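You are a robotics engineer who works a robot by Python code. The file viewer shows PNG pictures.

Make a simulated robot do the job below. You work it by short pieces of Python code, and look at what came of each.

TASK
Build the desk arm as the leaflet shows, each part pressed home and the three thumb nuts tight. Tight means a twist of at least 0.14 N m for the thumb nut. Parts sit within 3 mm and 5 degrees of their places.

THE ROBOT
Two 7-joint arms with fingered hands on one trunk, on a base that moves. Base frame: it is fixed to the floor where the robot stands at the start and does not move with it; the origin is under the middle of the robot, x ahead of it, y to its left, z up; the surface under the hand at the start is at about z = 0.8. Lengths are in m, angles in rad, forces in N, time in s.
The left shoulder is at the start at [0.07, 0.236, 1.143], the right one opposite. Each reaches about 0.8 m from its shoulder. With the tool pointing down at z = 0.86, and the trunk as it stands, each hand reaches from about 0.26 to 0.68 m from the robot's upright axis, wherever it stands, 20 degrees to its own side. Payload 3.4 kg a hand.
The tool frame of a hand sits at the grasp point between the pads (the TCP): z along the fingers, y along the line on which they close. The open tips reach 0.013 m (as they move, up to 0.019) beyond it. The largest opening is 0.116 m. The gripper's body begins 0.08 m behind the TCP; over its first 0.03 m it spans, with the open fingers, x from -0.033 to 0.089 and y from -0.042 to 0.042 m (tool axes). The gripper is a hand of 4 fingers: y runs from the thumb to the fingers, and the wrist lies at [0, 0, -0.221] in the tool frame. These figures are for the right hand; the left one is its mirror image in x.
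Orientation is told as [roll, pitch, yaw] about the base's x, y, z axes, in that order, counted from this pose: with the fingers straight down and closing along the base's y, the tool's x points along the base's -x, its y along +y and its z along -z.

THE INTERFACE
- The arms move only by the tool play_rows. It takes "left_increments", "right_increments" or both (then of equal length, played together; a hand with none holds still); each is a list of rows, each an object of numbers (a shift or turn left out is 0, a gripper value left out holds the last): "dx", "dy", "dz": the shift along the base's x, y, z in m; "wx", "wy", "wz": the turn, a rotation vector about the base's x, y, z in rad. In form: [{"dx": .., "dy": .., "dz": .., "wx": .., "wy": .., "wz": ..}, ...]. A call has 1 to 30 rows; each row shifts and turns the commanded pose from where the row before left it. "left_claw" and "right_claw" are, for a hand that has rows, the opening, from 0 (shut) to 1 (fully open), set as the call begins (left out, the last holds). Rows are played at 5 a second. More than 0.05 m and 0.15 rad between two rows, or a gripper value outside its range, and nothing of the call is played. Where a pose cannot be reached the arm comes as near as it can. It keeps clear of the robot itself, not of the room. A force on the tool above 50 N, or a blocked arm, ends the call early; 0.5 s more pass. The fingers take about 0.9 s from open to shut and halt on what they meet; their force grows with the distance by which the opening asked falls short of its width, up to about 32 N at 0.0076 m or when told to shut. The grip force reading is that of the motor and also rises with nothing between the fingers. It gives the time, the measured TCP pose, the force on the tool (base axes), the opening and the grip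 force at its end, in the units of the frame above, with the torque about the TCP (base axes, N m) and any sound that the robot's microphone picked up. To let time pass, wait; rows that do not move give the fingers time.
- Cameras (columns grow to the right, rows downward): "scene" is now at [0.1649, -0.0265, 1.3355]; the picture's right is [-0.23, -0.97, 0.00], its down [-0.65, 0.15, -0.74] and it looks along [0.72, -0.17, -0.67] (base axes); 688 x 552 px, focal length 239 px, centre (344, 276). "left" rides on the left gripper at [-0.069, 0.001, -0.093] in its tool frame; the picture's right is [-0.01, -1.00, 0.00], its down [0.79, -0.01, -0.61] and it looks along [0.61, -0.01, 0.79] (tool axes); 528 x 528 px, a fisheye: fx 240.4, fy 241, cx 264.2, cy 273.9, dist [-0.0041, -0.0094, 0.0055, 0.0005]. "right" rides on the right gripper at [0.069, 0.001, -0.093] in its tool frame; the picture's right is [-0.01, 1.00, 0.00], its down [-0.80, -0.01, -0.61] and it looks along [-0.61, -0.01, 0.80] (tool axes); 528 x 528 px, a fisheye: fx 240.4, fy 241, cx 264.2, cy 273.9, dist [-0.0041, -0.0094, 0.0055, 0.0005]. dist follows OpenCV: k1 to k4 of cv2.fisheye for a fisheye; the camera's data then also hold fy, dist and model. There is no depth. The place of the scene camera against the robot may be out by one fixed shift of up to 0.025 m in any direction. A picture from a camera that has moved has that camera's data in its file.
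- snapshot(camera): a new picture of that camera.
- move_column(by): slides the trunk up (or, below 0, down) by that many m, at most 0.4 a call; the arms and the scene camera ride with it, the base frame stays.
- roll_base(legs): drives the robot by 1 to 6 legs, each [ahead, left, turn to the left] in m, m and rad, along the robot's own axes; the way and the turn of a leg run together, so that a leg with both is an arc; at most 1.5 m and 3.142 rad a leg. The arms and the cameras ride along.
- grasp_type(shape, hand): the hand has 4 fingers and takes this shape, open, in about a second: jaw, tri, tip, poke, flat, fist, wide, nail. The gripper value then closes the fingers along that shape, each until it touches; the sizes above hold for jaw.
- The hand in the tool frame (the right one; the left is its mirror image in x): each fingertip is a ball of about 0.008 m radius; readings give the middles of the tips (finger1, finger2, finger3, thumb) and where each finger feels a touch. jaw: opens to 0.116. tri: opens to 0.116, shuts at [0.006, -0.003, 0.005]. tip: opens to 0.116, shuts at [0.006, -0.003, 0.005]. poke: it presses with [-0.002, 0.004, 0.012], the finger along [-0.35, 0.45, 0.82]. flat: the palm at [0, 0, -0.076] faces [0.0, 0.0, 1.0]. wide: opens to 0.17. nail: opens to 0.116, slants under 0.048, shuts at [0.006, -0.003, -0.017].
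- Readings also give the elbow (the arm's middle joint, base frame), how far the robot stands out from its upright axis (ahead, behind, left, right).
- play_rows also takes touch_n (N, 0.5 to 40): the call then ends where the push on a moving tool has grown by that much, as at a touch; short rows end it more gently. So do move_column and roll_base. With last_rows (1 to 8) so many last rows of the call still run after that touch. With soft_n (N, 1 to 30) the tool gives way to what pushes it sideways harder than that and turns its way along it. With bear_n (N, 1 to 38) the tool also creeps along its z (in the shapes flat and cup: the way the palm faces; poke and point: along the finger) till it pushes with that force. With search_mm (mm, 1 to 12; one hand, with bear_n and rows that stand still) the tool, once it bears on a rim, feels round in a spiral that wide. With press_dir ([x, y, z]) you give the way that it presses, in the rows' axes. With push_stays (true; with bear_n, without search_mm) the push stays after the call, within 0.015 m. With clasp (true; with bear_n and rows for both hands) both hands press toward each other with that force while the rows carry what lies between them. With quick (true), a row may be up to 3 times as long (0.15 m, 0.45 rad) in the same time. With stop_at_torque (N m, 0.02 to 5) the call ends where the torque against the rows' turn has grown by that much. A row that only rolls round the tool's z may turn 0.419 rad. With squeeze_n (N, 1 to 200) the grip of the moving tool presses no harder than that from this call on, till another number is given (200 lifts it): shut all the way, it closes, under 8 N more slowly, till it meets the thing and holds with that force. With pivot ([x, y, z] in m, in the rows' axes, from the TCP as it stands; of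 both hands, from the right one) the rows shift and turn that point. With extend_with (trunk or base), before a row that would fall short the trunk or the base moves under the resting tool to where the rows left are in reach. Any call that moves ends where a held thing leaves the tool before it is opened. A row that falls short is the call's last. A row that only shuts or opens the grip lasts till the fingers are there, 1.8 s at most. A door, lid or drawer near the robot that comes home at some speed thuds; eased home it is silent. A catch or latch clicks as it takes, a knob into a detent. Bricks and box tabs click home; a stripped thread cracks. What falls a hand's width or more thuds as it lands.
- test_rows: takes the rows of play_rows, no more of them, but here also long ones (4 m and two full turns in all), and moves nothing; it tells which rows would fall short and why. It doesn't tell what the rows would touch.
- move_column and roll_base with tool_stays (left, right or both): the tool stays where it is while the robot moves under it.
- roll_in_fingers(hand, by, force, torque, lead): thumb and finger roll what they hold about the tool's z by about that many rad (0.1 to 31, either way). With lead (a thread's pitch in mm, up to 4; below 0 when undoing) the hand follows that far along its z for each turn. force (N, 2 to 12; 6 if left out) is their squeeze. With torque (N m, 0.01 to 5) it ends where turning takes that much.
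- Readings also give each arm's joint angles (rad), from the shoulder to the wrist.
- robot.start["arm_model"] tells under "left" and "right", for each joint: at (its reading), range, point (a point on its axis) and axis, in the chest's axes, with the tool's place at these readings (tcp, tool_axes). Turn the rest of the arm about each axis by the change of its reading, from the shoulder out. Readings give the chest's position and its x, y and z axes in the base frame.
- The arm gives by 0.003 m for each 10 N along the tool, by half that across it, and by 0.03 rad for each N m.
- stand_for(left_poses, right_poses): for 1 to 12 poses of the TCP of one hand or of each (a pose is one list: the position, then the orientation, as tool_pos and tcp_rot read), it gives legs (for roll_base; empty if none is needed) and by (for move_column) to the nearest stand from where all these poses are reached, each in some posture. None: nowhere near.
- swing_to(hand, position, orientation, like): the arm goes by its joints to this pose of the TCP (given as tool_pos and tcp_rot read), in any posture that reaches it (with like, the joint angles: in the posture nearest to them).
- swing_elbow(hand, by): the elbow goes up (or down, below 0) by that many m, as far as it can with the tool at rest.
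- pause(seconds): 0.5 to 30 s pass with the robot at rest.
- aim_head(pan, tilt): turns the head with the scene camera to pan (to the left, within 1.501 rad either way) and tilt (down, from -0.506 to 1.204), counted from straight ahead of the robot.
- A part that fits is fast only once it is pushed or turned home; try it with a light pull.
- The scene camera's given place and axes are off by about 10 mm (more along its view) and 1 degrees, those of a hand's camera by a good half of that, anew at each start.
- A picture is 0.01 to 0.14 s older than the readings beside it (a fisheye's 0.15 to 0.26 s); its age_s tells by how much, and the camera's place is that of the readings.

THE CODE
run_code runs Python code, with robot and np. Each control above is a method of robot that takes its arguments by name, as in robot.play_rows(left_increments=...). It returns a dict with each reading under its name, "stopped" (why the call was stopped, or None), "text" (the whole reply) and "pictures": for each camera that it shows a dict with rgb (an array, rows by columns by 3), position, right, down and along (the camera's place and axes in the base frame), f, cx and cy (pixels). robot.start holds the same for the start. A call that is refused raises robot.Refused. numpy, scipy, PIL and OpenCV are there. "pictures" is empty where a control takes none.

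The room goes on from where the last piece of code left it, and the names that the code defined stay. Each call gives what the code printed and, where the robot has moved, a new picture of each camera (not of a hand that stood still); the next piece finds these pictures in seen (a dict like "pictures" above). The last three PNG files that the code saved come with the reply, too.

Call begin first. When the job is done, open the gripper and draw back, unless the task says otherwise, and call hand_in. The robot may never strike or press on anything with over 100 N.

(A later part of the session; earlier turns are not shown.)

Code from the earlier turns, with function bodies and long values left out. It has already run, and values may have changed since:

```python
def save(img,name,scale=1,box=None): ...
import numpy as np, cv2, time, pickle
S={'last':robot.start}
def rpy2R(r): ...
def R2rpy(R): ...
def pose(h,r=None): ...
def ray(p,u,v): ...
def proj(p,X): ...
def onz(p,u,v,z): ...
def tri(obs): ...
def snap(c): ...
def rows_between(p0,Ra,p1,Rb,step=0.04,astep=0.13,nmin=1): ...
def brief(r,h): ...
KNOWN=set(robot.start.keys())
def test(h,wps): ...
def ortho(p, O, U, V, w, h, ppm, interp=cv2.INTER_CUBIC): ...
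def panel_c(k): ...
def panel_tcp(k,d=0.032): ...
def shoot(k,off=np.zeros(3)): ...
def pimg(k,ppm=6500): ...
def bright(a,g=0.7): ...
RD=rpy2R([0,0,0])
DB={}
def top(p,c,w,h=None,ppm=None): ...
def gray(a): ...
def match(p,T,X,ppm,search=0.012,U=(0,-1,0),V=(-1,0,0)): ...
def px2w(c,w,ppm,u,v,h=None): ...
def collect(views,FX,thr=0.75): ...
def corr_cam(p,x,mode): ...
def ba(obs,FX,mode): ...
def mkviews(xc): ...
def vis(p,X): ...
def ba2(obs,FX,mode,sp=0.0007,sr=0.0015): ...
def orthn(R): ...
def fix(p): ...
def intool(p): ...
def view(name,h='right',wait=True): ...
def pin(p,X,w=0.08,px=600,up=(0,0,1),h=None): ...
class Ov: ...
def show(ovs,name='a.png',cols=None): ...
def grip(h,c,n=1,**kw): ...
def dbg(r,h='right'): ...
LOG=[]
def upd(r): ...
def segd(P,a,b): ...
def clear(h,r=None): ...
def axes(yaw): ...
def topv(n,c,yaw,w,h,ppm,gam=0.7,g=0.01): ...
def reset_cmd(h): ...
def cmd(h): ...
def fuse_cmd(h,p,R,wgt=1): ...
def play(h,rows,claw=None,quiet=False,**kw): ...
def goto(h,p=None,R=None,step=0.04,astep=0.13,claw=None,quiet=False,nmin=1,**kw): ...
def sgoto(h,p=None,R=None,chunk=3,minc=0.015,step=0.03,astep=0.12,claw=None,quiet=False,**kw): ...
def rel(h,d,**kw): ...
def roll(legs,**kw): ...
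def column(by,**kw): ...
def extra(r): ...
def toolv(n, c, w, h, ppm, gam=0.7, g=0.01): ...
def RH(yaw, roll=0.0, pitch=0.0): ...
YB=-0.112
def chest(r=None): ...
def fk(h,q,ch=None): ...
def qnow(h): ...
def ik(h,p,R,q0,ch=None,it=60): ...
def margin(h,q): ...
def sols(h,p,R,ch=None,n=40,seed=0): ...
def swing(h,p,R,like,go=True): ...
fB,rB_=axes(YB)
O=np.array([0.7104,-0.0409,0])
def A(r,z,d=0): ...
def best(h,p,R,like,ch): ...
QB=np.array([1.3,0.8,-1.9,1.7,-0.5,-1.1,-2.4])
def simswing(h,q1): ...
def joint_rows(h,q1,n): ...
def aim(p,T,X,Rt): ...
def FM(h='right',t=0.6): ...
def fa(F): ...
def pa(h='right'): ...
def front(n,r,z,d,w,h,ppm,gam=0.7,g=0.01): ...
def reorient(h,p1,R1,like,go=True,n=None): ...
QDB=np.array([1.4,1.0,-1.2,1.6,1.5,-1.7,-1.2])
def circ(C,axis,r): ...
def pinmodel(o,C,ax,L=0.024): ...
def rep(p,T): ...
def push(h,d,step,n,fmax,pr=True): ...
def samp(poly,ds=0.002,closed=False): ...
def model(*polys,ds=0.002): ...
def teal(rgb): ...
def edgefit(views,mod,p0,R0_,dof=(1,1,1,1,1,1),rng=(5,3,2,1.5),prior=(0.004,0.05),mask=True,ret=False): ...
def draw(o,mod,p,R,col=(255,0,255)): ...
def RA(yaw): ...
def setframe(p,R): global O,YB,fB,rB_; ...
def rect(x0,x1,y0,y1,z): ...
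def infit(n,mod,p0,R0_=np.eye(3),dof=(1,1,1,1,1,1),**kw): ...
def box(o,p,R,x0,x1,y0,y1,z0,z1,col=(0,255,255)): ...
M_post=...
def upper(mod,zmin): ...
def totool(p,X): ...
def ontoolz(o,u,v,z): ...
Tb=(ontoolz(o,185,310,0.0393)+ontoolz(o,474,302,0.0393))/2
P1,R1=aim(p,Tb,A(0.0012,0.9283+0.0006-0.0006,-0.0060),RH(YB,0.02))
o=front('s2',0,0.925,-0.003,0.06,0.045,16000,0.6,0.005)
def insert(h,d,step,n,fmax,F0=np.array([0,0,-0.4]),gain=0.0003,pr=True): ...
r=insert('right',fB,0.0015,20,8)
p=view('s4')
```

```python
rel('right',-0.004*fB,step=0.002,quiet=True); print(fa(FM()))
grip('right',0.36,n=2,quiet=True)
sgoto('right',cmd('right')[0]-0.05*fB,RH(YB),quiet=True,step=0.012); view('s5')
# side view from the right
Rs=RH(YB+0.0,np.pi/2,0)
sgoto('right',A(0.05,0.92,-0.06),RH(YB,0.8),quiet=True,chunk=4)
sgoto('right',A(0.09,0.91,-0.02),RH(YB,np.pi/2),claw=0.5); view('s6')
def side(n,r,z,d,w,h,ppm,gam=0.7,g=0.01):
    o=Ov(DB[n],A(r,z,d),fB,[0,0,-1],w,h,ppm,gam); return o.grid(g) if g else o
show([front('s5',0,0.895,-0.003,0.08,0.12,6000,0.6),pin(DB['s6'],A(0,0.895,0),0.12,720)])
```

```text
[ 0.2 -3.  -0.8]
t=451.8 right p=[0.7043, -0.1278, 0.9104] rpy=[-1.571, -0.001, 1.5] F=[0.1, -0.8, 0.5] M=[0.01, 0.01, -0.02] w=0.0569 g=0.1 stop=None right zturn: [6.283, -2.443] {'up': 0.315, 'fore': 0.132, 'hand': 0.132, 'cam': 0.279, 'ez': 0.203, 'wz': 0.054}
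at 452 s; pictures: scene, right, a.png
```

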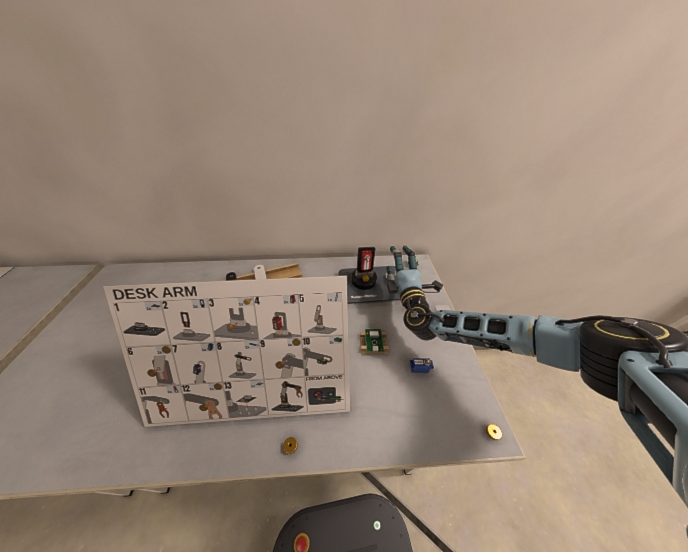

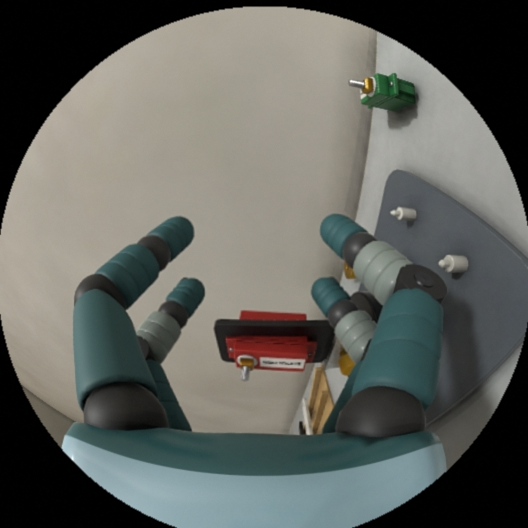

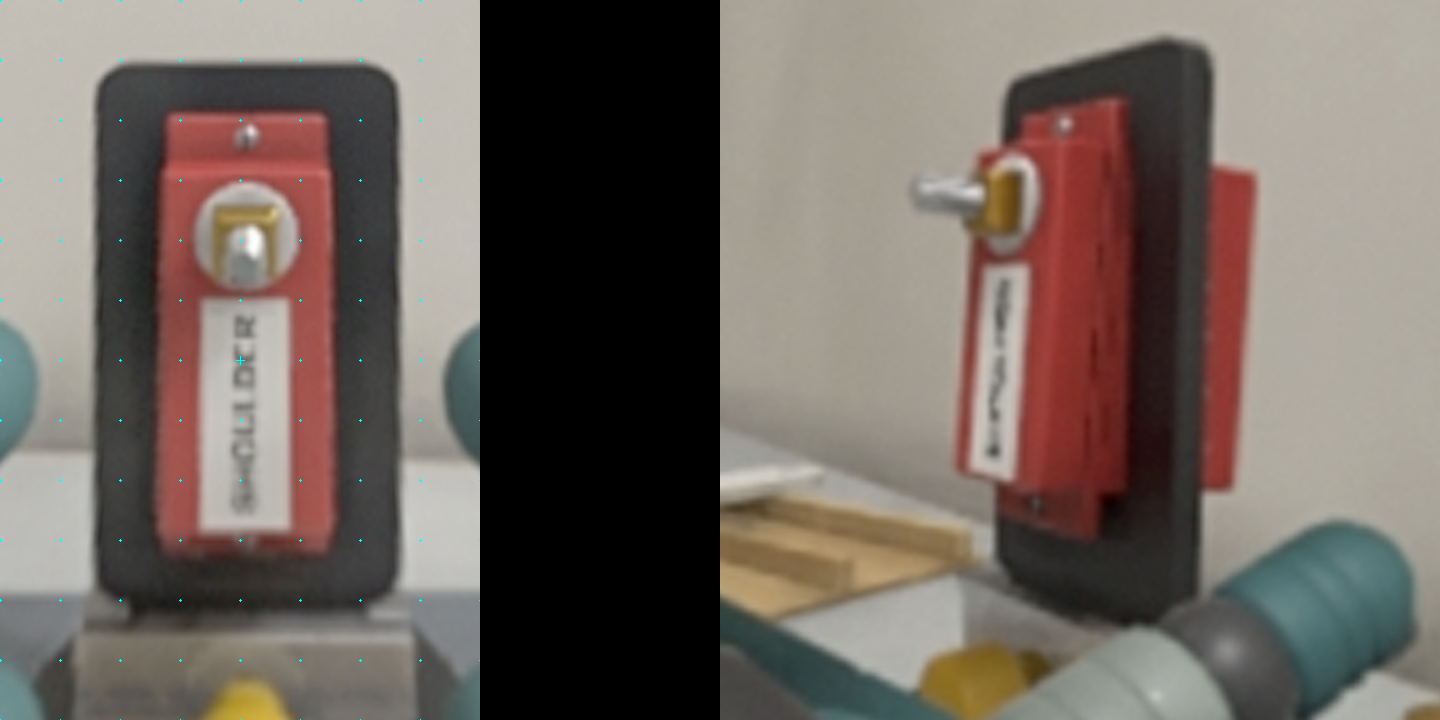

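```python
sgoto('right',A(0.06,0.92,-0.07),RH(YB,0.8),quiet=True,chunk=4,claw=0.0,squeeze_n=10)
Rps=RH(YB,0,0.1);Tpr=np.array([0.019,0,0.0125])
sgoto('right',A(0.001,0.8995,-0.04)-Rps@Tpr,Rps,quiet=True)
p=view('s7');print(rep(p,Tpr),p['tips'])
pp,RR=edgefit([p],upper(M_post,0.92),O,RA(YB),(1,0,1,0,0,0))
goto('right',cmd('right')[0]+0.014*fB,step=0.003,touch_n=3,quiet=True)
r=insert('right',fB,0.001,20,8.5,gain=0); print(extra(r))
p=view('s8');print(rep(p,Tpr))
show([front('s7',0,0.895,-0.003,0.08,0.12,6000,0.6),front('s8',0,0.895,-0.003,0.08,0.12,6000,0.6)])
```

```text
[ 0.0006 -0.0411  0.8991] [[ 0.019   0.0052  0.0036]
 [-0.019   0.0062  0.0059]
 [-0.0188 -0.005   0.0052]
 [ 0.0182 -0.0058  0.004 ]]
fit dx [1.05 0.   0.24] mm rot [0. 0. 0.] deg n 66 / 66 med px 0.12
0 [-0.0004 -0.0391  0.8812] [0.4 0.1 0.4] [-0.02, 0.03, 0.0]  
1 [-0.0009 -0.0377  0.883 ] [-0.3  0.2  0.3] [0.01, -0.02, 0.02]  
2 [ 0.0008 -0.0373  0.881 ] [0.  0.3 0.4] [-0.01, -0.03, 0.02]  
3 [ 0.0006 -0.0363  0.8821] [ 0.1 -0.2  0.6] [0.01, 0.03, 0.04]  
4 [ 0.     -0.0354  0.8811] [ 0.1 -0.1  0.3] [0.02, -0.02, 0.0]  
5 [ 0.0016 -0.0344  0.8806] [-0.3 -0.2  0.2] [0.05, 0.0, 0.01]  
6 [ 0.0001 -0.0337  0.8805] [-0.  -0.1  0.3] [0.01, -0.01, 0.01]  
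7 [ 0.0005 -0.0318  0.8828] [-0.2 -0.1  0. ] [0.01, -0.01, -0.01]  
8 [ 0.0002 -0.0317  0.8807] [ 0.1 -0.2  0.4] [0.01, -0.03, 0.02]  
9 [ 0.0006 -0.0291  0.8816] [-0.2 -0.7  0.4] [-0.02, 0.0, -0.02]  
10 [ 0.0002 -0.029   0.8825] [0.3 0.  0.5] [-0.01, -0.01, 0.0]  
11 [ 0.0004 -0.0286  0.882 ] [ 0.  -0.8  0.9] [0.0, -0.06, -0.01]  
12 [ 0.0005 -0.0287  0.8824] [-0.3 -3.8  0.7] [0.0, -0.07, -0.02]  
13 [ 0.0005 -0.0286  0.8824] [ 0.1 -6.3  0.5] [-0.02, -0.16, -0.02]  
14 [ 0.0007 -0.0284  0.8827] [ 0.3 -8.1  0.1] [-0.01, -0.18, 0.0] ['heard: snap'] 
15 [ 0.0004 -0.0283  0.8826] [ 1.7 -9.3  1.4] [0.05, -0.23, -0.06]  
left_mean force: [-0.05, 0.3, 0.16] | right_mean force: [-9.35, -1.07, 0.99] | right zturn: [6.283, -0.873]
[ 0.0009 -0.0145  0.9001]
at 476 s; pictures: scene, right, a.png
```

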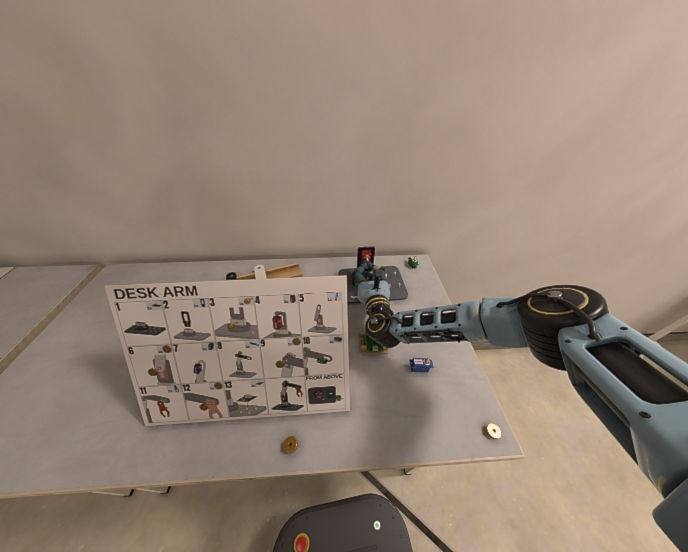

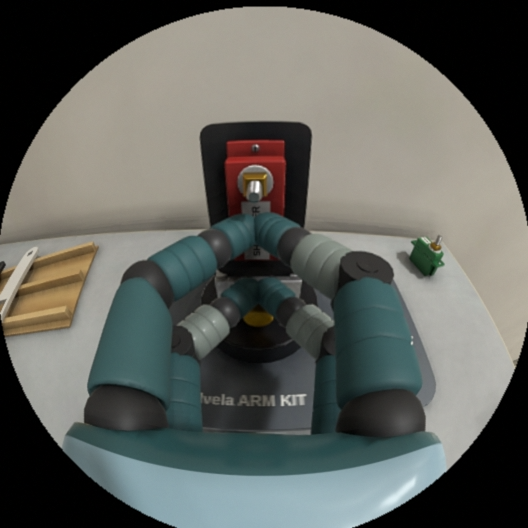

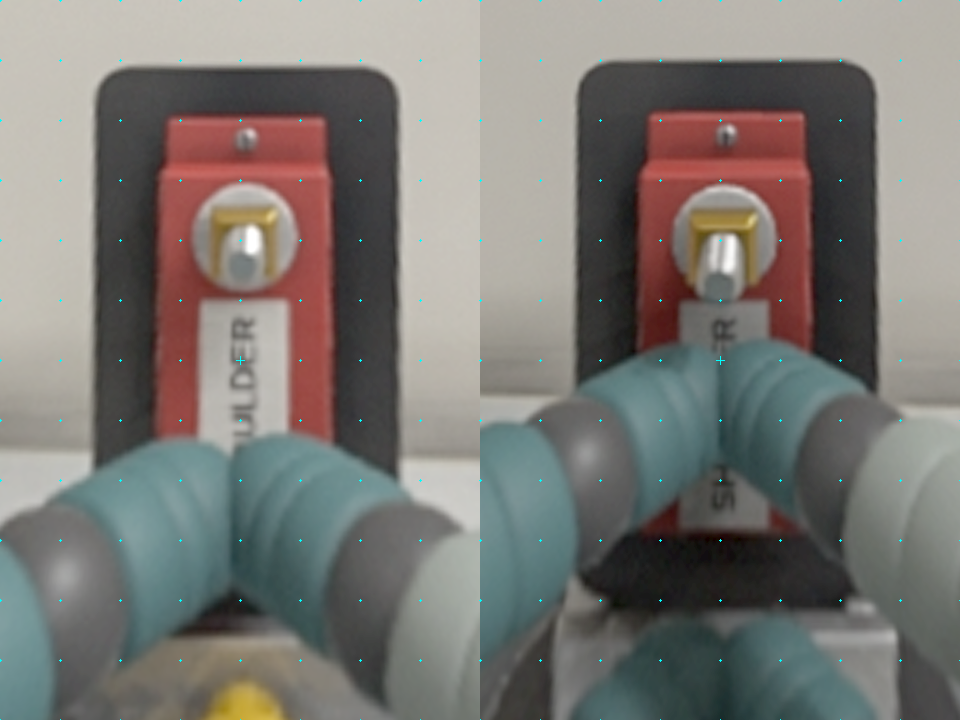

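```python
def upd(r):
    if 'left_tool_pos' in r:
        S['last']=r; LOG.append(r['text'])
        for l in r['text'].split('\n'):
            if l.startswith('heard'): print('>>> t',r['time'],l)
    return r
for t in LOG:
    for l in t.split('\n'):
        if l.startswith('heard'): print(t.split('\n')[0],l)
rel('right',-0.03*fB,step=0.005,quiet=True)
sgoto('right',A(0.0,0.88,-0.065),RH(YB,0,0.05),quiet=True,claw=0.5); view('s9')
sgoto('right',A(0.06,0.92,-0.07),RH(YB,0.8),quiet=True,chunk=4)
sgoto('right',A(0.10,0.90,0.0),RH(YB,np.pi/2),claw=0.4,quiet=True); view('s10')
sgoto('right',A(0.10,0.90,0.05),RH(YB,np.pi/2),quiet=True); view('s11')
show([front('s9',0,0.885,-0.003,0.08,0.14,5000,0.6),side('s10',0,0.885,0,0.1,0.14,5000),side('s11',0,0.885,0,0.1,0.14,5000)])
```

```text
time: 474.1 heard: snap
at 486 s; pictures: scene, right, a.png
```

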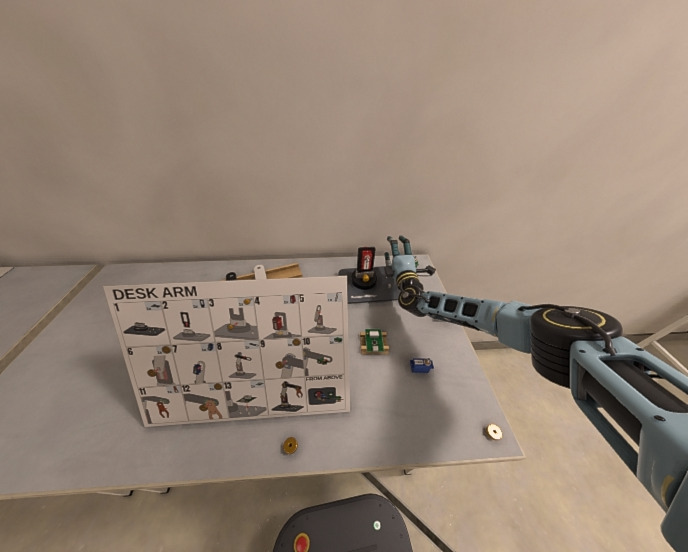

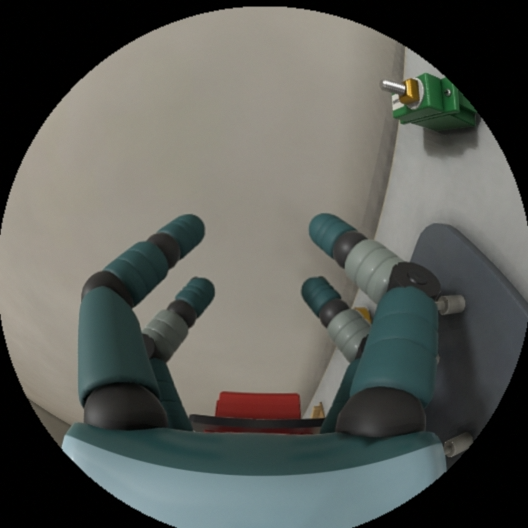

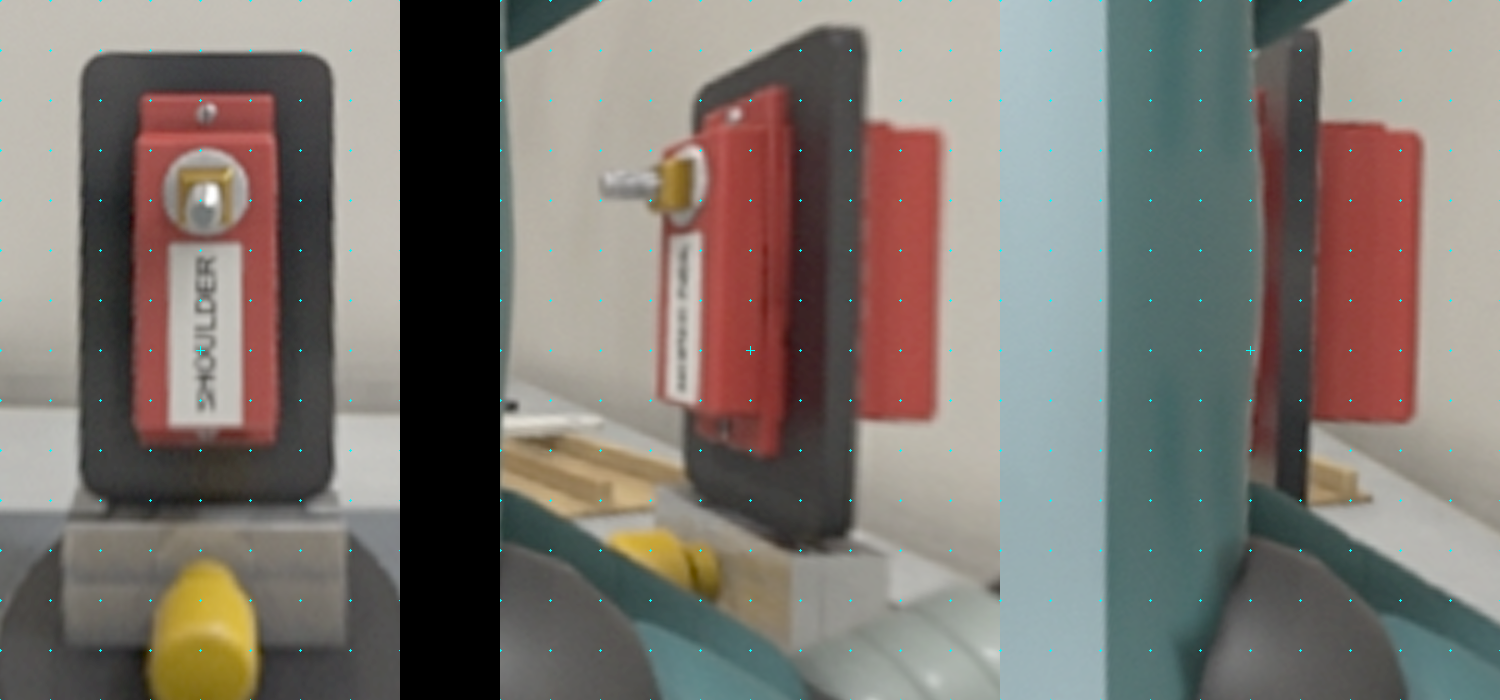

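```python
sgoto('right',A(0.10,0.92,-0.06),RH(YB,np.pi/2),quiet=True,claw=0.0,squeeze_n=10)
sgoto('right',A(0.06,0.97,-0.06),RH(YB,0.7,0.1),quiet=True,chunk=4)
Rq=RH(YB,0,0.25);Tlo=np.array([-0.019,0,0.004])
sgoto('right',A(0.001,0.975,-0.03)-Rq@Tlo,Rq,quiet=True)
sgoto('right',A(0.001,0.958,0.0025)-Rq@Tlo,Rq,quiet=True,step=0.015)
p=view('t1');print(rep(p,Tlo))
r=insert('right',[0,0,-1],0.002,16,26,gain=0.0001,F0=np.zeros(3))
p=view('t2');print(rep(p,Tlo))
goto('right',A(0.001,0.965,0.0025)-Rq@Tlo,step=0.004,quiet=True)
```

```text
[0.001  0.0024 0.9582]
0 [0.0002 0.0028 0.975 ] [ 0.   0.2 -0.1] [0.0, -0.01, 0.0]  
1 [0.0015 0.0046 0.9738] [-0.3  0.2  0.4] [0.0, -0.02, -0.04]  
2 [0.001  0.0044 0.9712] [ 0.4 -0.3  0.3] [-0.01, -0.02, 0.02]  
3 [0.0006 0.0034 0.9694] [0.2 0.1 0.7] [0.0, 0.02, 0.01]  
4 [-0.0002  0.0049  0.9693] [0.4 0.2 5.1] [0.0, 0.0, 0.02]  
5 [0.     0.0051 0.9689] [-0.7 -0.1  7.9] [0.04, 0.0, -0.01]  
6 [0.0002 0.0054 0.9687] [-0.4 -0.  11.8] [-0.01, 0.0, 0.0]  
7 [0.     0.0051 0.9684] [ 0.2  0.3 16.3] [0.0, -0.02, 0.01]  
8 [0.0003 0.0053 0.9683] [-0.7  0.1 19.2] [-0.02, -0.01, -0.03]  
9 [-0.0002  0.0051  0.9682] [ 0.4  0.7 23.3] [-0.08, -0.05, -0.01]  
10 [0.0007 0.0038 0.9676] [ 0.3  0.7 27.4] [-0.04, -0.03, 0.01]  
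[0.0009 0.0029 0.9485]
at 509 s; pictures: scene, right
```

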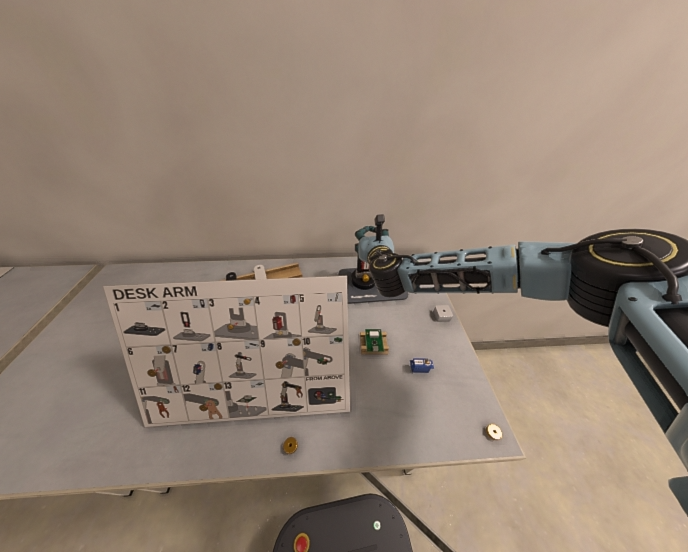

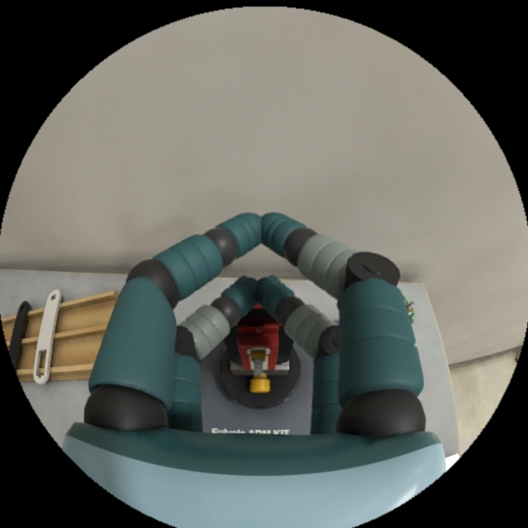

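```python
sgoto('right',A(0.001,0.97,-0.06)-Rq@Tlo,Rq,quiet=True)
Rq=RH(YB,0,0.18)
sgoto('right',A(0.0005,0.8415,-0.048)-Rq@Tlo,Rq)
p=view('t3');print(rep(p,Tlo))
goto('right',cmd('right')[0]+0.008*fB,step=0.002,touch_n=3,quiet=True)
r=insert('right',fB,0.001,16,11,gain=0,F0=np.zeros(3))
p=view('t4');print(rep(p,Tlo))
rel('right',-0.02*fB,step=0.005,quiet=True)
```

```text
t=511.6 right p=[0.6827, -0.0362, 0.861] rpy=[0.007, 1.391, 3.082] F=[-0.6, -1.3, 0.1] M=[0.03, -0.04, 0.02] w=0.0 g=9.7 stop=None right zturn: [6.283, -0.873] {'up': 0.248, 'fore': 0.046, 'hand': 0.046, 'cam': 0.151, 'ez': 0.231, 'wz': 0.045}
[ 0.0009 -0.0473  0.8416]
0 [ 0.0013 -0.039   0.8587] [ 0.2 -0.1 -0.2] [-0.04, -0.03, 0.04]  
1 [-0.0004 -0.0373  0.8597] [ 0.3 -0.2  0.4] [-0.01, 0.04, 0.0]  
2 [-0.0003 -0.0369  0.8602] [ 0.1 -1.6  0.1] [0.01, 0.06, -0.02]  
3 [-0.0002 -0.0367  0.8601] [-0.1 -3.7 -0.1] [-0.03, 0.06, 0.03]  
4 [-0.0001 -0.0367  0.8599] [-0.2 -6.4  1.1] [0.03, 0.06, 0.04]  
5 [ 0.0018 -0.0363  0.8614] [ 0.1 -8.6  0.9] [0.0, 0.15, 0.02]  
6 [ 0.0018 -0.0362  0.8613] [ -0.1 -10.6   1.9] [0.03, 0.17, 0.03]  
7 [ 0.0018 -0.0361  0.8614] [ -0.1 -13.    1.2] [0.0, 0.23, 0.03]  
[ 0.0015 -0.0361  0.8418]
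at 522 s; pictures: scene, right
```

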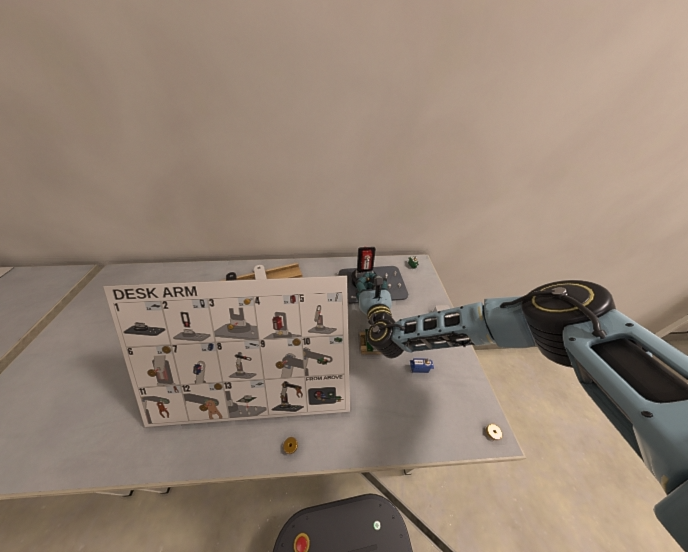

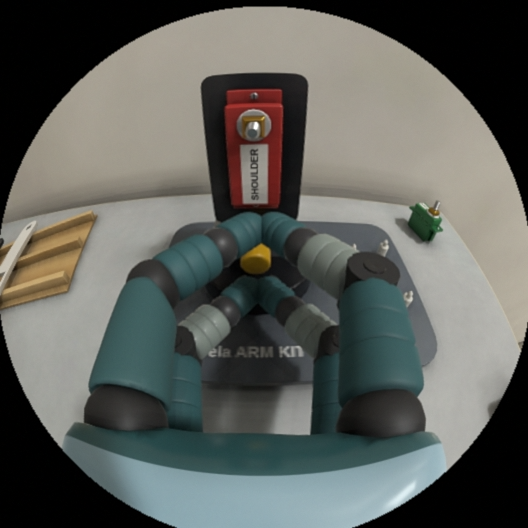

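```python
def to_rack(y):
    sgoto('right',[0.64,-0.25,1.0],RH(YB,0,0.2),quiet=True,claw=0.5)
    reorient('right',[0.52,-0.22,1.05],rpy2R([0,0,0.185]),QDB)
    column(1.31-S['last']['chest position'][2])
    bx,by,_=S['last']['robot x, y, heading']
    roll([[0.0,(y-by)*0.5,0],[0.258-bx,(y-by)*0.5,0]])
    print(pose('right')[0],clear('right'),clear('left'))
sgoto('right',A(0.03,0.92,-0.08),RH(YB,0,0.1),quiet=True)
to_rack(0.45)
```

```text
q1 [ 1.47  1.07 -1.19  1.58  1.53 -1.87 -1.26] err 0.0001
leaf 0.187 asm 0.239 wrist z 1.049 every row is in reach
t=535.6 right p=[0.5206, -0.2233, 1.054] rpy=[-0.002, -0.002, 0.189] F=[-0.4, -0.9, 0.4] M=[-0.01, -0.02, 0.02] w=0.058 g=0.2 stop=None right zturn: [4.189, -1.745]
[ 1.637  1.107 -1.389  1.599  1.602 -1.81  -1.262]
chest [0.0304, 0.1314, 1.3058] None 
base [0.2596, 0.4525, -0.004] None 
[0.747  0.0982 1.1774] {'up': np.float64(0.189), 'fore': np.float64(0.211), 'hand': np.float64(0.228), 'cam': np.float64(0.241), 'ez': np.float64(0.454), 'wz': np.float64(0.542)} {'up': np.float64(0.314), 'fore': np.float64(0.551), 'hand': np.float64(0.473), 'cam': np.float64(0.578), 'ez': np.float64(0.601), 'wz': np.float64(0.746)}
at 542 s; pictures: scene, right, left
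```

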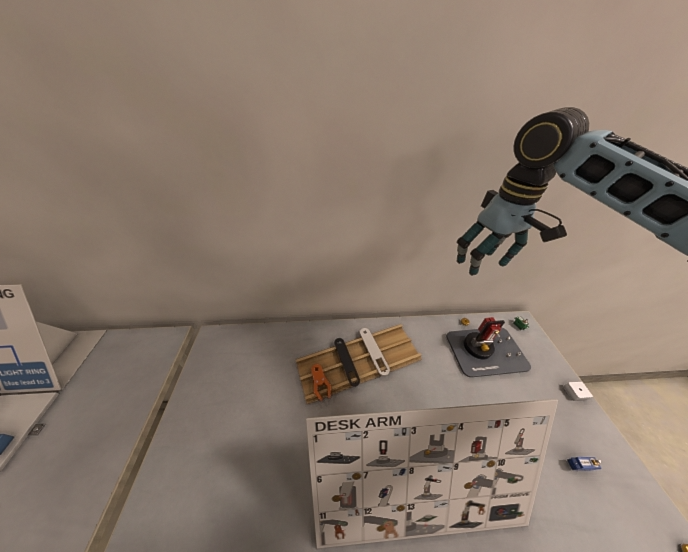

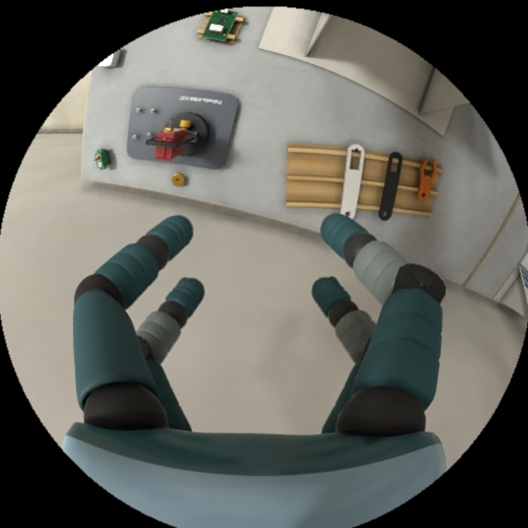

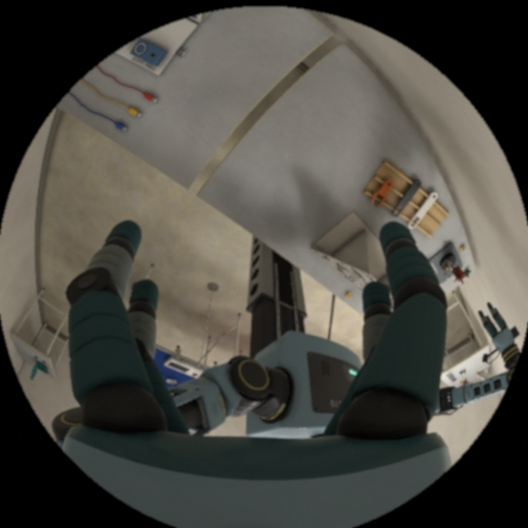

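```python
Rg=rpy2R([0,0,0.185]); fk_,rk=axes(0.185)
sgoto('right',[0.73,0.30,1.0],Rg,quiet=True,claw=1.0)
for n,p in [('m1',[0.72,0.45,0.885]),('m2',[0.775,0.46,0.89]),('m3',[0.80,0.385,0.89]),('m4',[0.74,0.37,0.885]),('m5',[0.805,0.30,0.89]),('m6',[0.763,0.288,0.88])]:
    sgoto('right',p,Rg,quiet=True); view(n)
print(clear('right'))
Cw=np.array([0.775,0.29,0.8205]);Cb=np.array([0.757,0.376,0.8205]);Cc=np.array([0.72,0.461,0.8205])
show([topv('m5',Cw,0.185,0.045,0.19,5400,0.9),topv('m6',Cw,0.185,0.045,0.19,5400,0.9),topv('m3',Cb,0.185,0.045,0.19,5400,0.6),topv('m4',Cb,0.185,0.045,0.19,5400,0.6),topv('m1',Cc,0.185,0.058,0.19,5400,0.8),topv('m2',Cc,0.185,0.058,0.19,5400,0.8)])
```

```text
{'up': np.float64(0.083), 'fore': np.float64(0.095), 'hand': np.float64(0.184), 'cam': np.float64(0.173), 'ez': np.float64(0.343), 'wz': np.float64(0.245)}
at 557 s; pictures: scene, right, a.png
```

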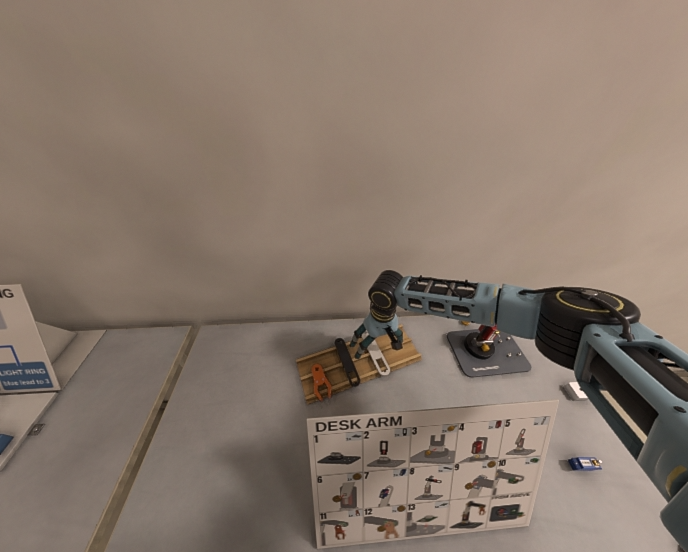

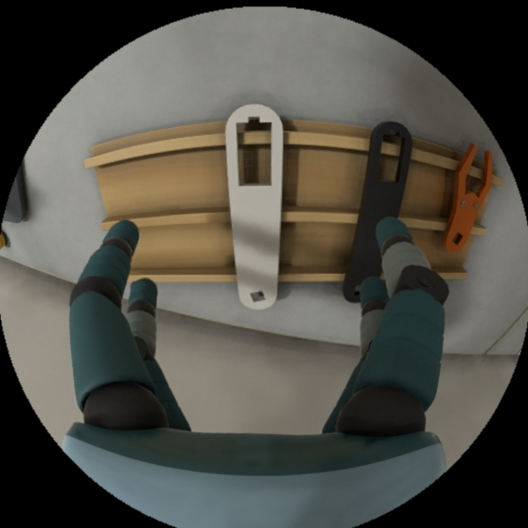

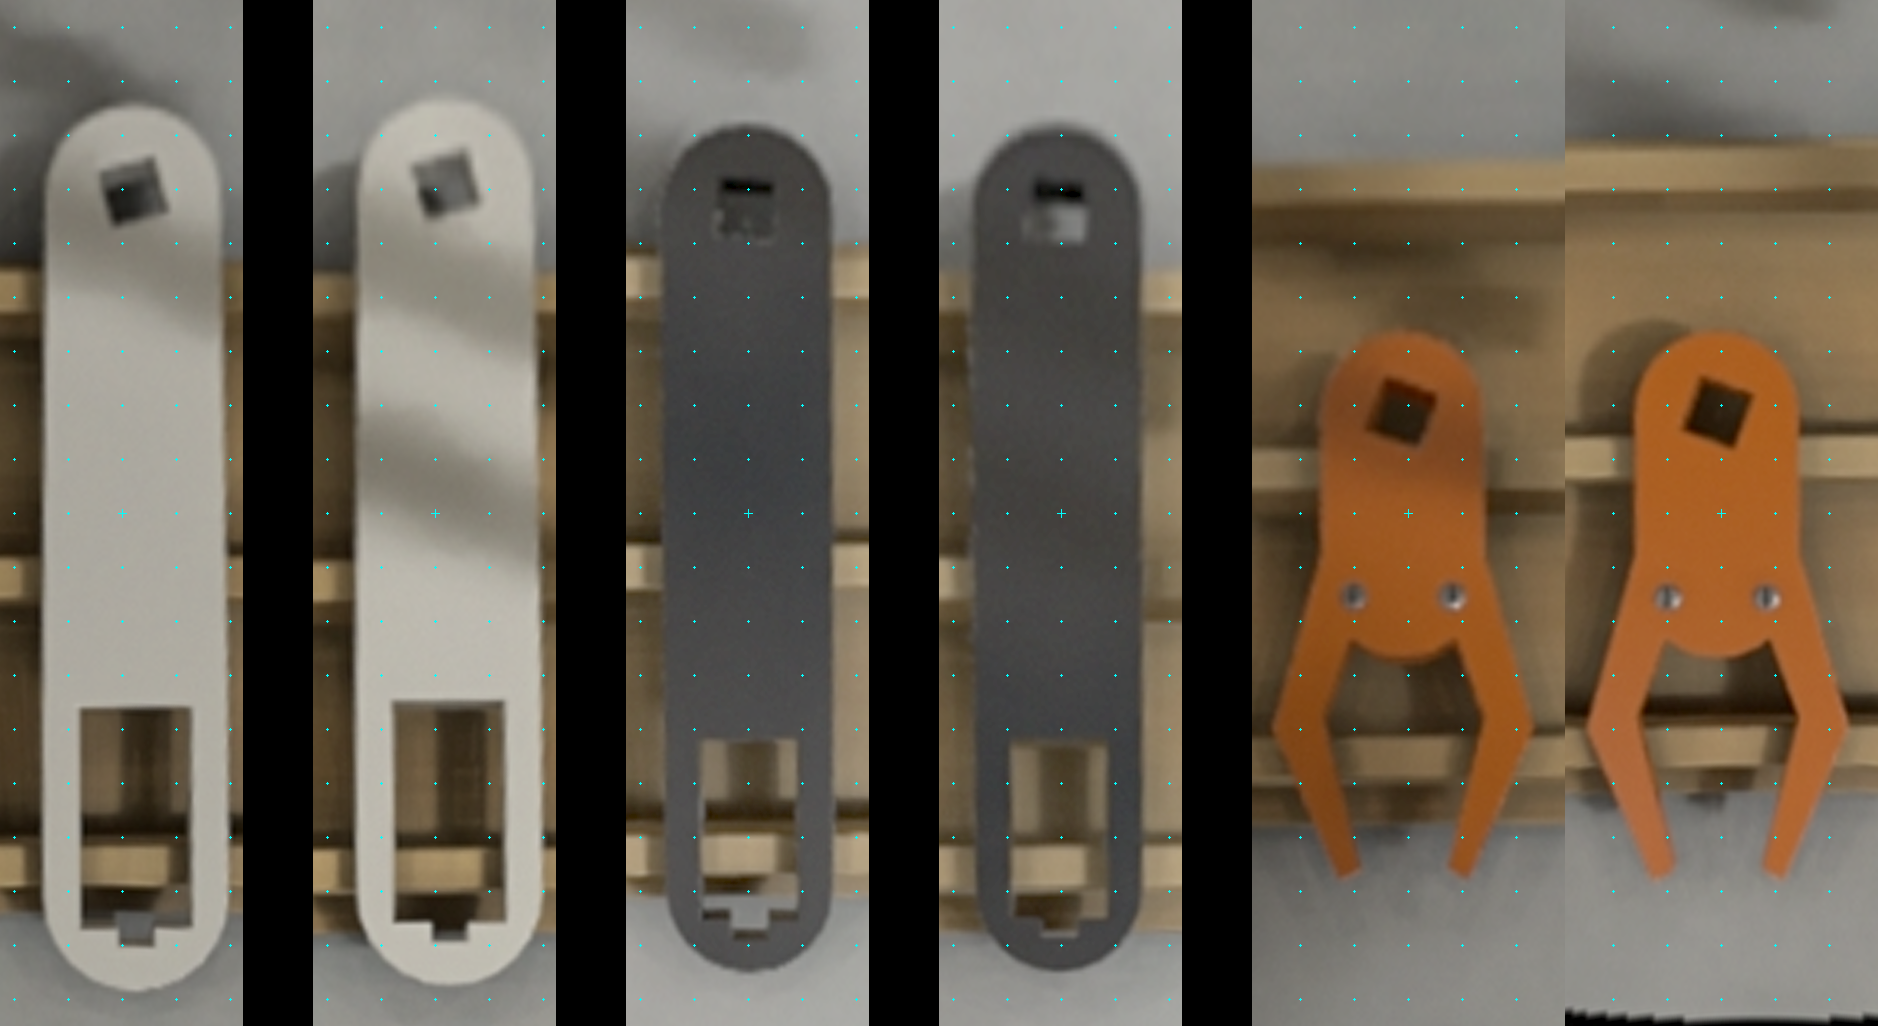

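```python
def arc(cx,r,a0,a1,z=0,n=14): 
    t=np.linspace(a0,a1,n); return np.c_[cx+r*np.cos(t),r*np.sin(t),np.full(n,z)].tolist()
def sq(side,phi,z=0,c=(0,0)):
    t=phi+np.pi/4+np.arange(5)*np.pi/2; return np.c_[c[0]+side/np.sqrt(2)*np.cos(t),c[1]+side/np.sqrt(2)*np.sin(t),np.full(5,z)].tolist()
PHW=np.radians(-15.3)
M_white=model([[0.0,0.0163,0],[0.131,0.0171,0]],[[0.0,-0.0163,0],[0.131,-0.0171,0]],arc(0,0.0163,np.pi/2,1.5*np.pi),arc(0.131,0.0171,-np.pi/2,np.pi/2),rect(0.0957,0.1365,-0.01035,0.01035,0),sq(0.0106,PHW),ds=0.002)
Hw=Cw+0.0596*fk_+0.0023*rk
for n in ['m5','m6','k4','k1']: pw,Rw=edgefit([DB[n]],M_white,Hw,Rg,(1,1,1,0,0,1))
pw,Rw=edgefit([DB['m6']],M_white,Hw,Rg,(1,1,0,0,0,1))
Tg=np.array([-0.072,0,0.002])
P1,R1=aim(DB['m6'],Tg,pw,Rw)
goto('right',P1+[0,0,0.015],R1,step=0.015,quiet=True,claw=0.42); p=view('w1')
pw,Rw=edgefit([p],M_white,pw,Rw,(1,1,1,0,0,1));print(pw)
show([draw(topv('w1',Cw,0.185,0.09,0.19,4500,0.9,0),M_white,pw,Rw)])
```

```text
fit dx [-0.03  0.21  0.23] mm rot [ 0.    0.   -0.24] deg n 264 / 264 med px 0.14
fit dx [-1.11  0.33 -0.2 ] mm rot [ 0.    0.   -0.34] deg n 262 / 264 med px 0.18
fit dx [-0.07  1.   -0.18] mm rot [ 0.    0.   -0.25] deg n 259 / 264 med px 0.18
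fit dx [-1.36  2.43  0.58] mm rot [ 0.    0.   -0.32] deg n 263 / 264 med px 0.22
fit dx [-1.14  0.31  0.  ] mm rot [ 0.    0.   -0.33] deg n 262 / 264 med px 0.18
fit dx [ 0.69  0.34 -0.67] mm rot [0.   0.   0.05] deg n 258 / 264 med px 0.21
[0.8343 0.2994 0.8212]
at 559 s; pictures: scene, right, a.png
```

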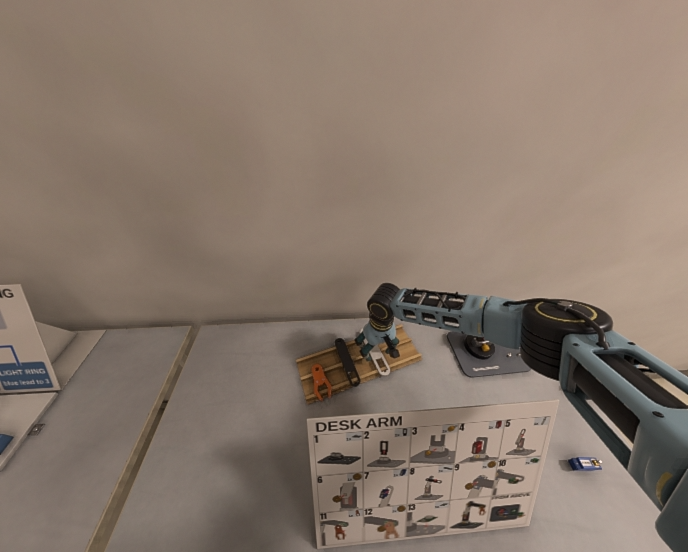

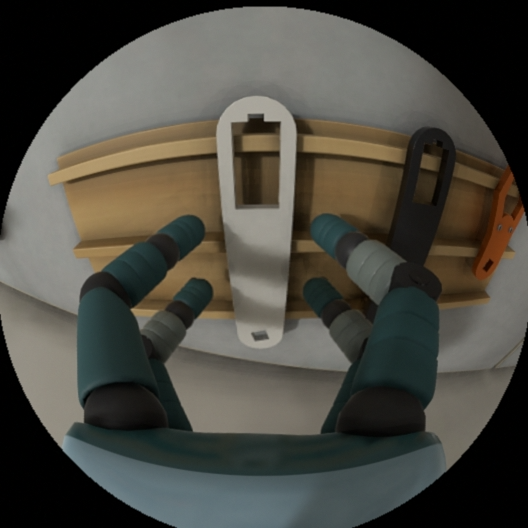

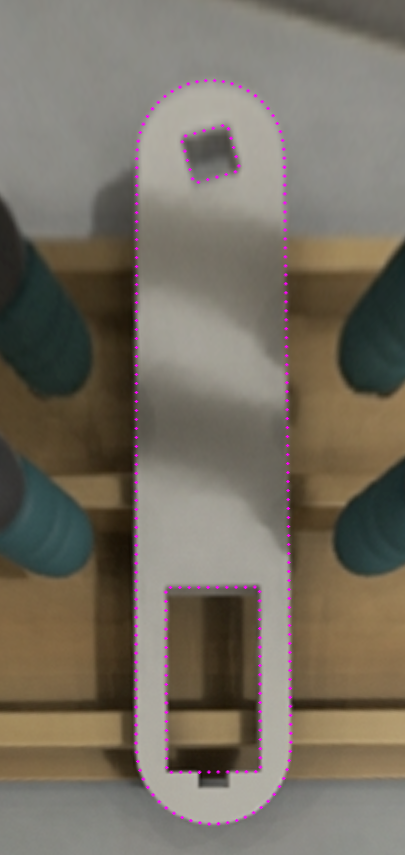

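```python
P1,R1=aim(DB['w1'],np.array([-0.072,0,0.0018]),pw-[0,0,0.0003],Rw)
goto('right',P1,R1,step=0.004,touch_n=3,quiet=True); p=view('w2')
t=infit('w2',M_white,[-0.072,0,0.0018])
r=grip('right',0.0,n=3,squeeze_n=22)
rel('right',[0,0,0.024],step=0.008,quiet=True)
sgoto('right',cmd('right')[0]+[-0.02,0,0.08]); p=view('w3')
tw=infit('w3',M_white,t[0],t[1])
show([draw(toolv('w3',[-0.005,0,0.002],0.07,0.18,4500,0.9,0),M_white,*tw)])
```

```text
fit dx [-0.18 -0.43  0.2 ] mm rot [-0.02  0.59  0.31] deg n 262 / 264 med px 0.17
  in tool [-72.2  -0.4   2. ] [-0.02  0.59  0.31]
t=562.4 right p=[0.7636, 0.2865, 0.8214] rpy=[0.007, -0.001, 0.197] F=[0.0, 0.1, 0.1] M=[0.01, 0.0, -0.01] w=0.0292 g=21.8 stop=None left_mean force: [0.25, 0.04, -0.06] | right_mean force: [0.0, -0.19, 0.01] | right_touch: [[0.019, 0.017, 0.0044], [-0.0184, 0.0169, 0.004], [-0.0178, -0.0166, 0.0039], [0.0188, -0.0157, 0.0039]] | right zturn: [4.014, -1.92]
t=564.6 right p=[0.7441, 0.2874, 0.9279] rpy=[0.007, -0.003, 0.195] F=[0.0, 0.3, -0.7] M=[0.01, 0.0, -0.02] w=0.0292 g=21.9 stop=None right_touch: [[0.0195, 0.017, 0.0045], [-0.0178, 0.0171, 0.0045], [-0.0184, -0.016, 0.0035], [0.0187, -0.0167, 0.0036]] | right zturn: [3.84, -2.094] {'up': 0.098, 'fore': 0.11, 'hand': 0.165, 'cam': 0.136, 'ez': 0.361, 'wz': 0.293}
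fit dx [ 0.03  0.8  -0.02] mm rot [0.12 0.26 0.15] deg n 222 / 264 med px 0.2
  in tool [-72.2   0.4   2. ] [0.11 0.84 0.46]
at 565 s; pictures: scene, right, a.png
```

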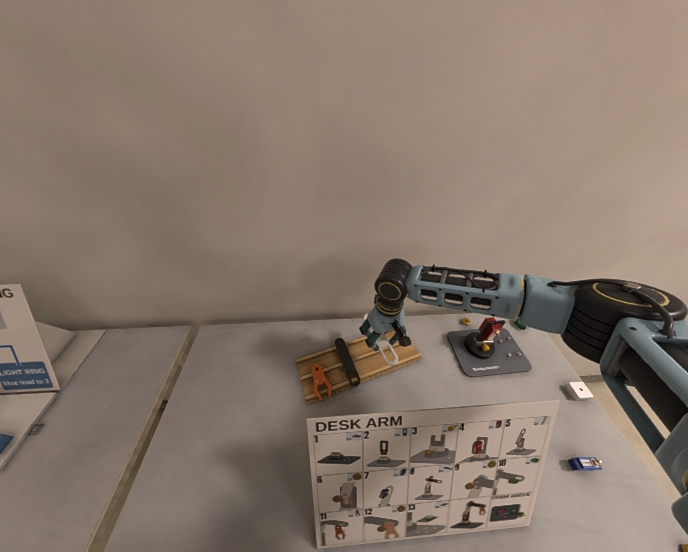

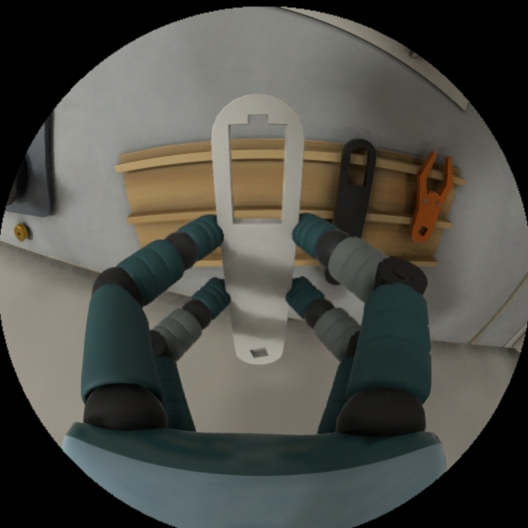

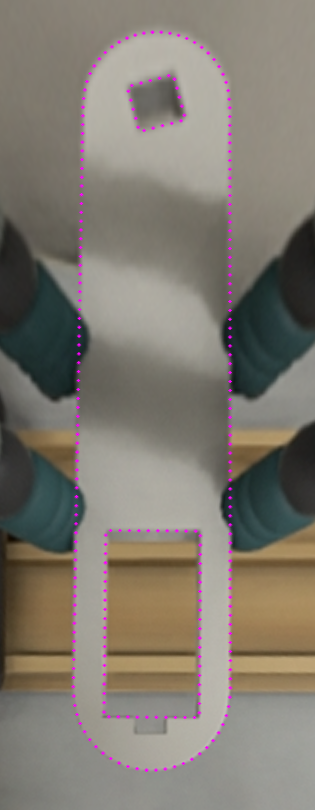

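```python
def from_rack(cz=1.22,bx=0.03,by=0.13):
    x0,y0,_=S['last']['robot x, y, heading']
    sgoto('right',[0.72,y0-0.33,1.17],RD,quiet=True)
    roll([[bx-x0,(by-y0)*0.4,0],[0,(by-y0)*0.6,0]])
    column(cz-S['last']['chest position'][2])
from_rack()
sgoto('right',[0.53,-0.26,1.05],RD,quiet=True)
reorient('right',[0.64,-0.27,1.03],RH(YB,0.27),QB)
sgoto('right',A(0.06,1.0,-0.07),RH(YB,0.27),quiet=True)
sgoto('right',A(0.02,1.02,-0.05),RH(YB,0.27)); p=view('w4')
tw=infit('w4',M_white,*tw)
show([front('w4',0,0.92,-0.0135,0.08,0.08,9000,0.7)])
```

```text
base [0.0284, 0.1307, -0.003] None right_touch: [[0.0191, 0.017, 0.0044], [-0.0185, 0.0155, 0.0046], [-0.0188, -0.0166, 0.004], [0.019, -0.0156, 0.0038]]
chest [0.0302, 0.1309, 1.2227] None right_touch: [[0.0189, 0.0175, 0.0042], [-0.0186, 0.0156, 0.0039], [-0.0189, -0.0159, 0.0041], [0.019, -0.016, 0.0041]]
q1 [ 1.36  1.32 -1.94  1.8  -0.84 -0.8  -2.06] err 0.0
leaf 0.174 asm 0.267 wrist z 1.029 every row is in reach
t=585.3 right p=[0.6419, -0.2728, 1.0292] rpy=[-1.572, 1.299, 1.501] F=[-0.7, -0.2, -0.9] M=[0.02, -0.01, 0.01] w=0.029 g=22.2 stop=None right_touch: [[0.0188, 0.016, 0.0039], [-0.0201, 0.0168, 0.0038], [-0.0181, -0.0154, 0.0042], [0.0187, -0.0171, 0.004]] | right zturn: [5.061, -1.047]
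[ 1.564  1.302 -2.168  1.806 -0.826 -0.824 -2.016]
t=590.3 right p=[0.6796, -0.0554, 1.0189] rpy=[-1.567, 1.301, 1.512] F=[0.7, 0.8, -0.5] M=[-0.05, -0.02, -0.01] w=0.0288 g=22.1 stop=None right_touch: [[0.0194, 0.0164, 0.0037], [-0.019, 0.0157, 0.0048], [-0.018, -0.0156, 0.0036], [0.0194, -0.0181, 0.004]] | right zturn: [6.283, -1.047] {'up': 0.317, 'fore': 0.047, 'hand': 0.047, 'cam': 0.127, 'ez': 0.304, 'wz': 0.163}
fit dx [ 0.26  0.72 -0.45] mm rot [-0.65  0.4  -1.12] deg n 197 / 264 med px 0.16
  in tool [-71.9   1.1   1.5] [-0.55  1.25 -0.65]
at 591 s; pictures: scene, right, left, a.png
```

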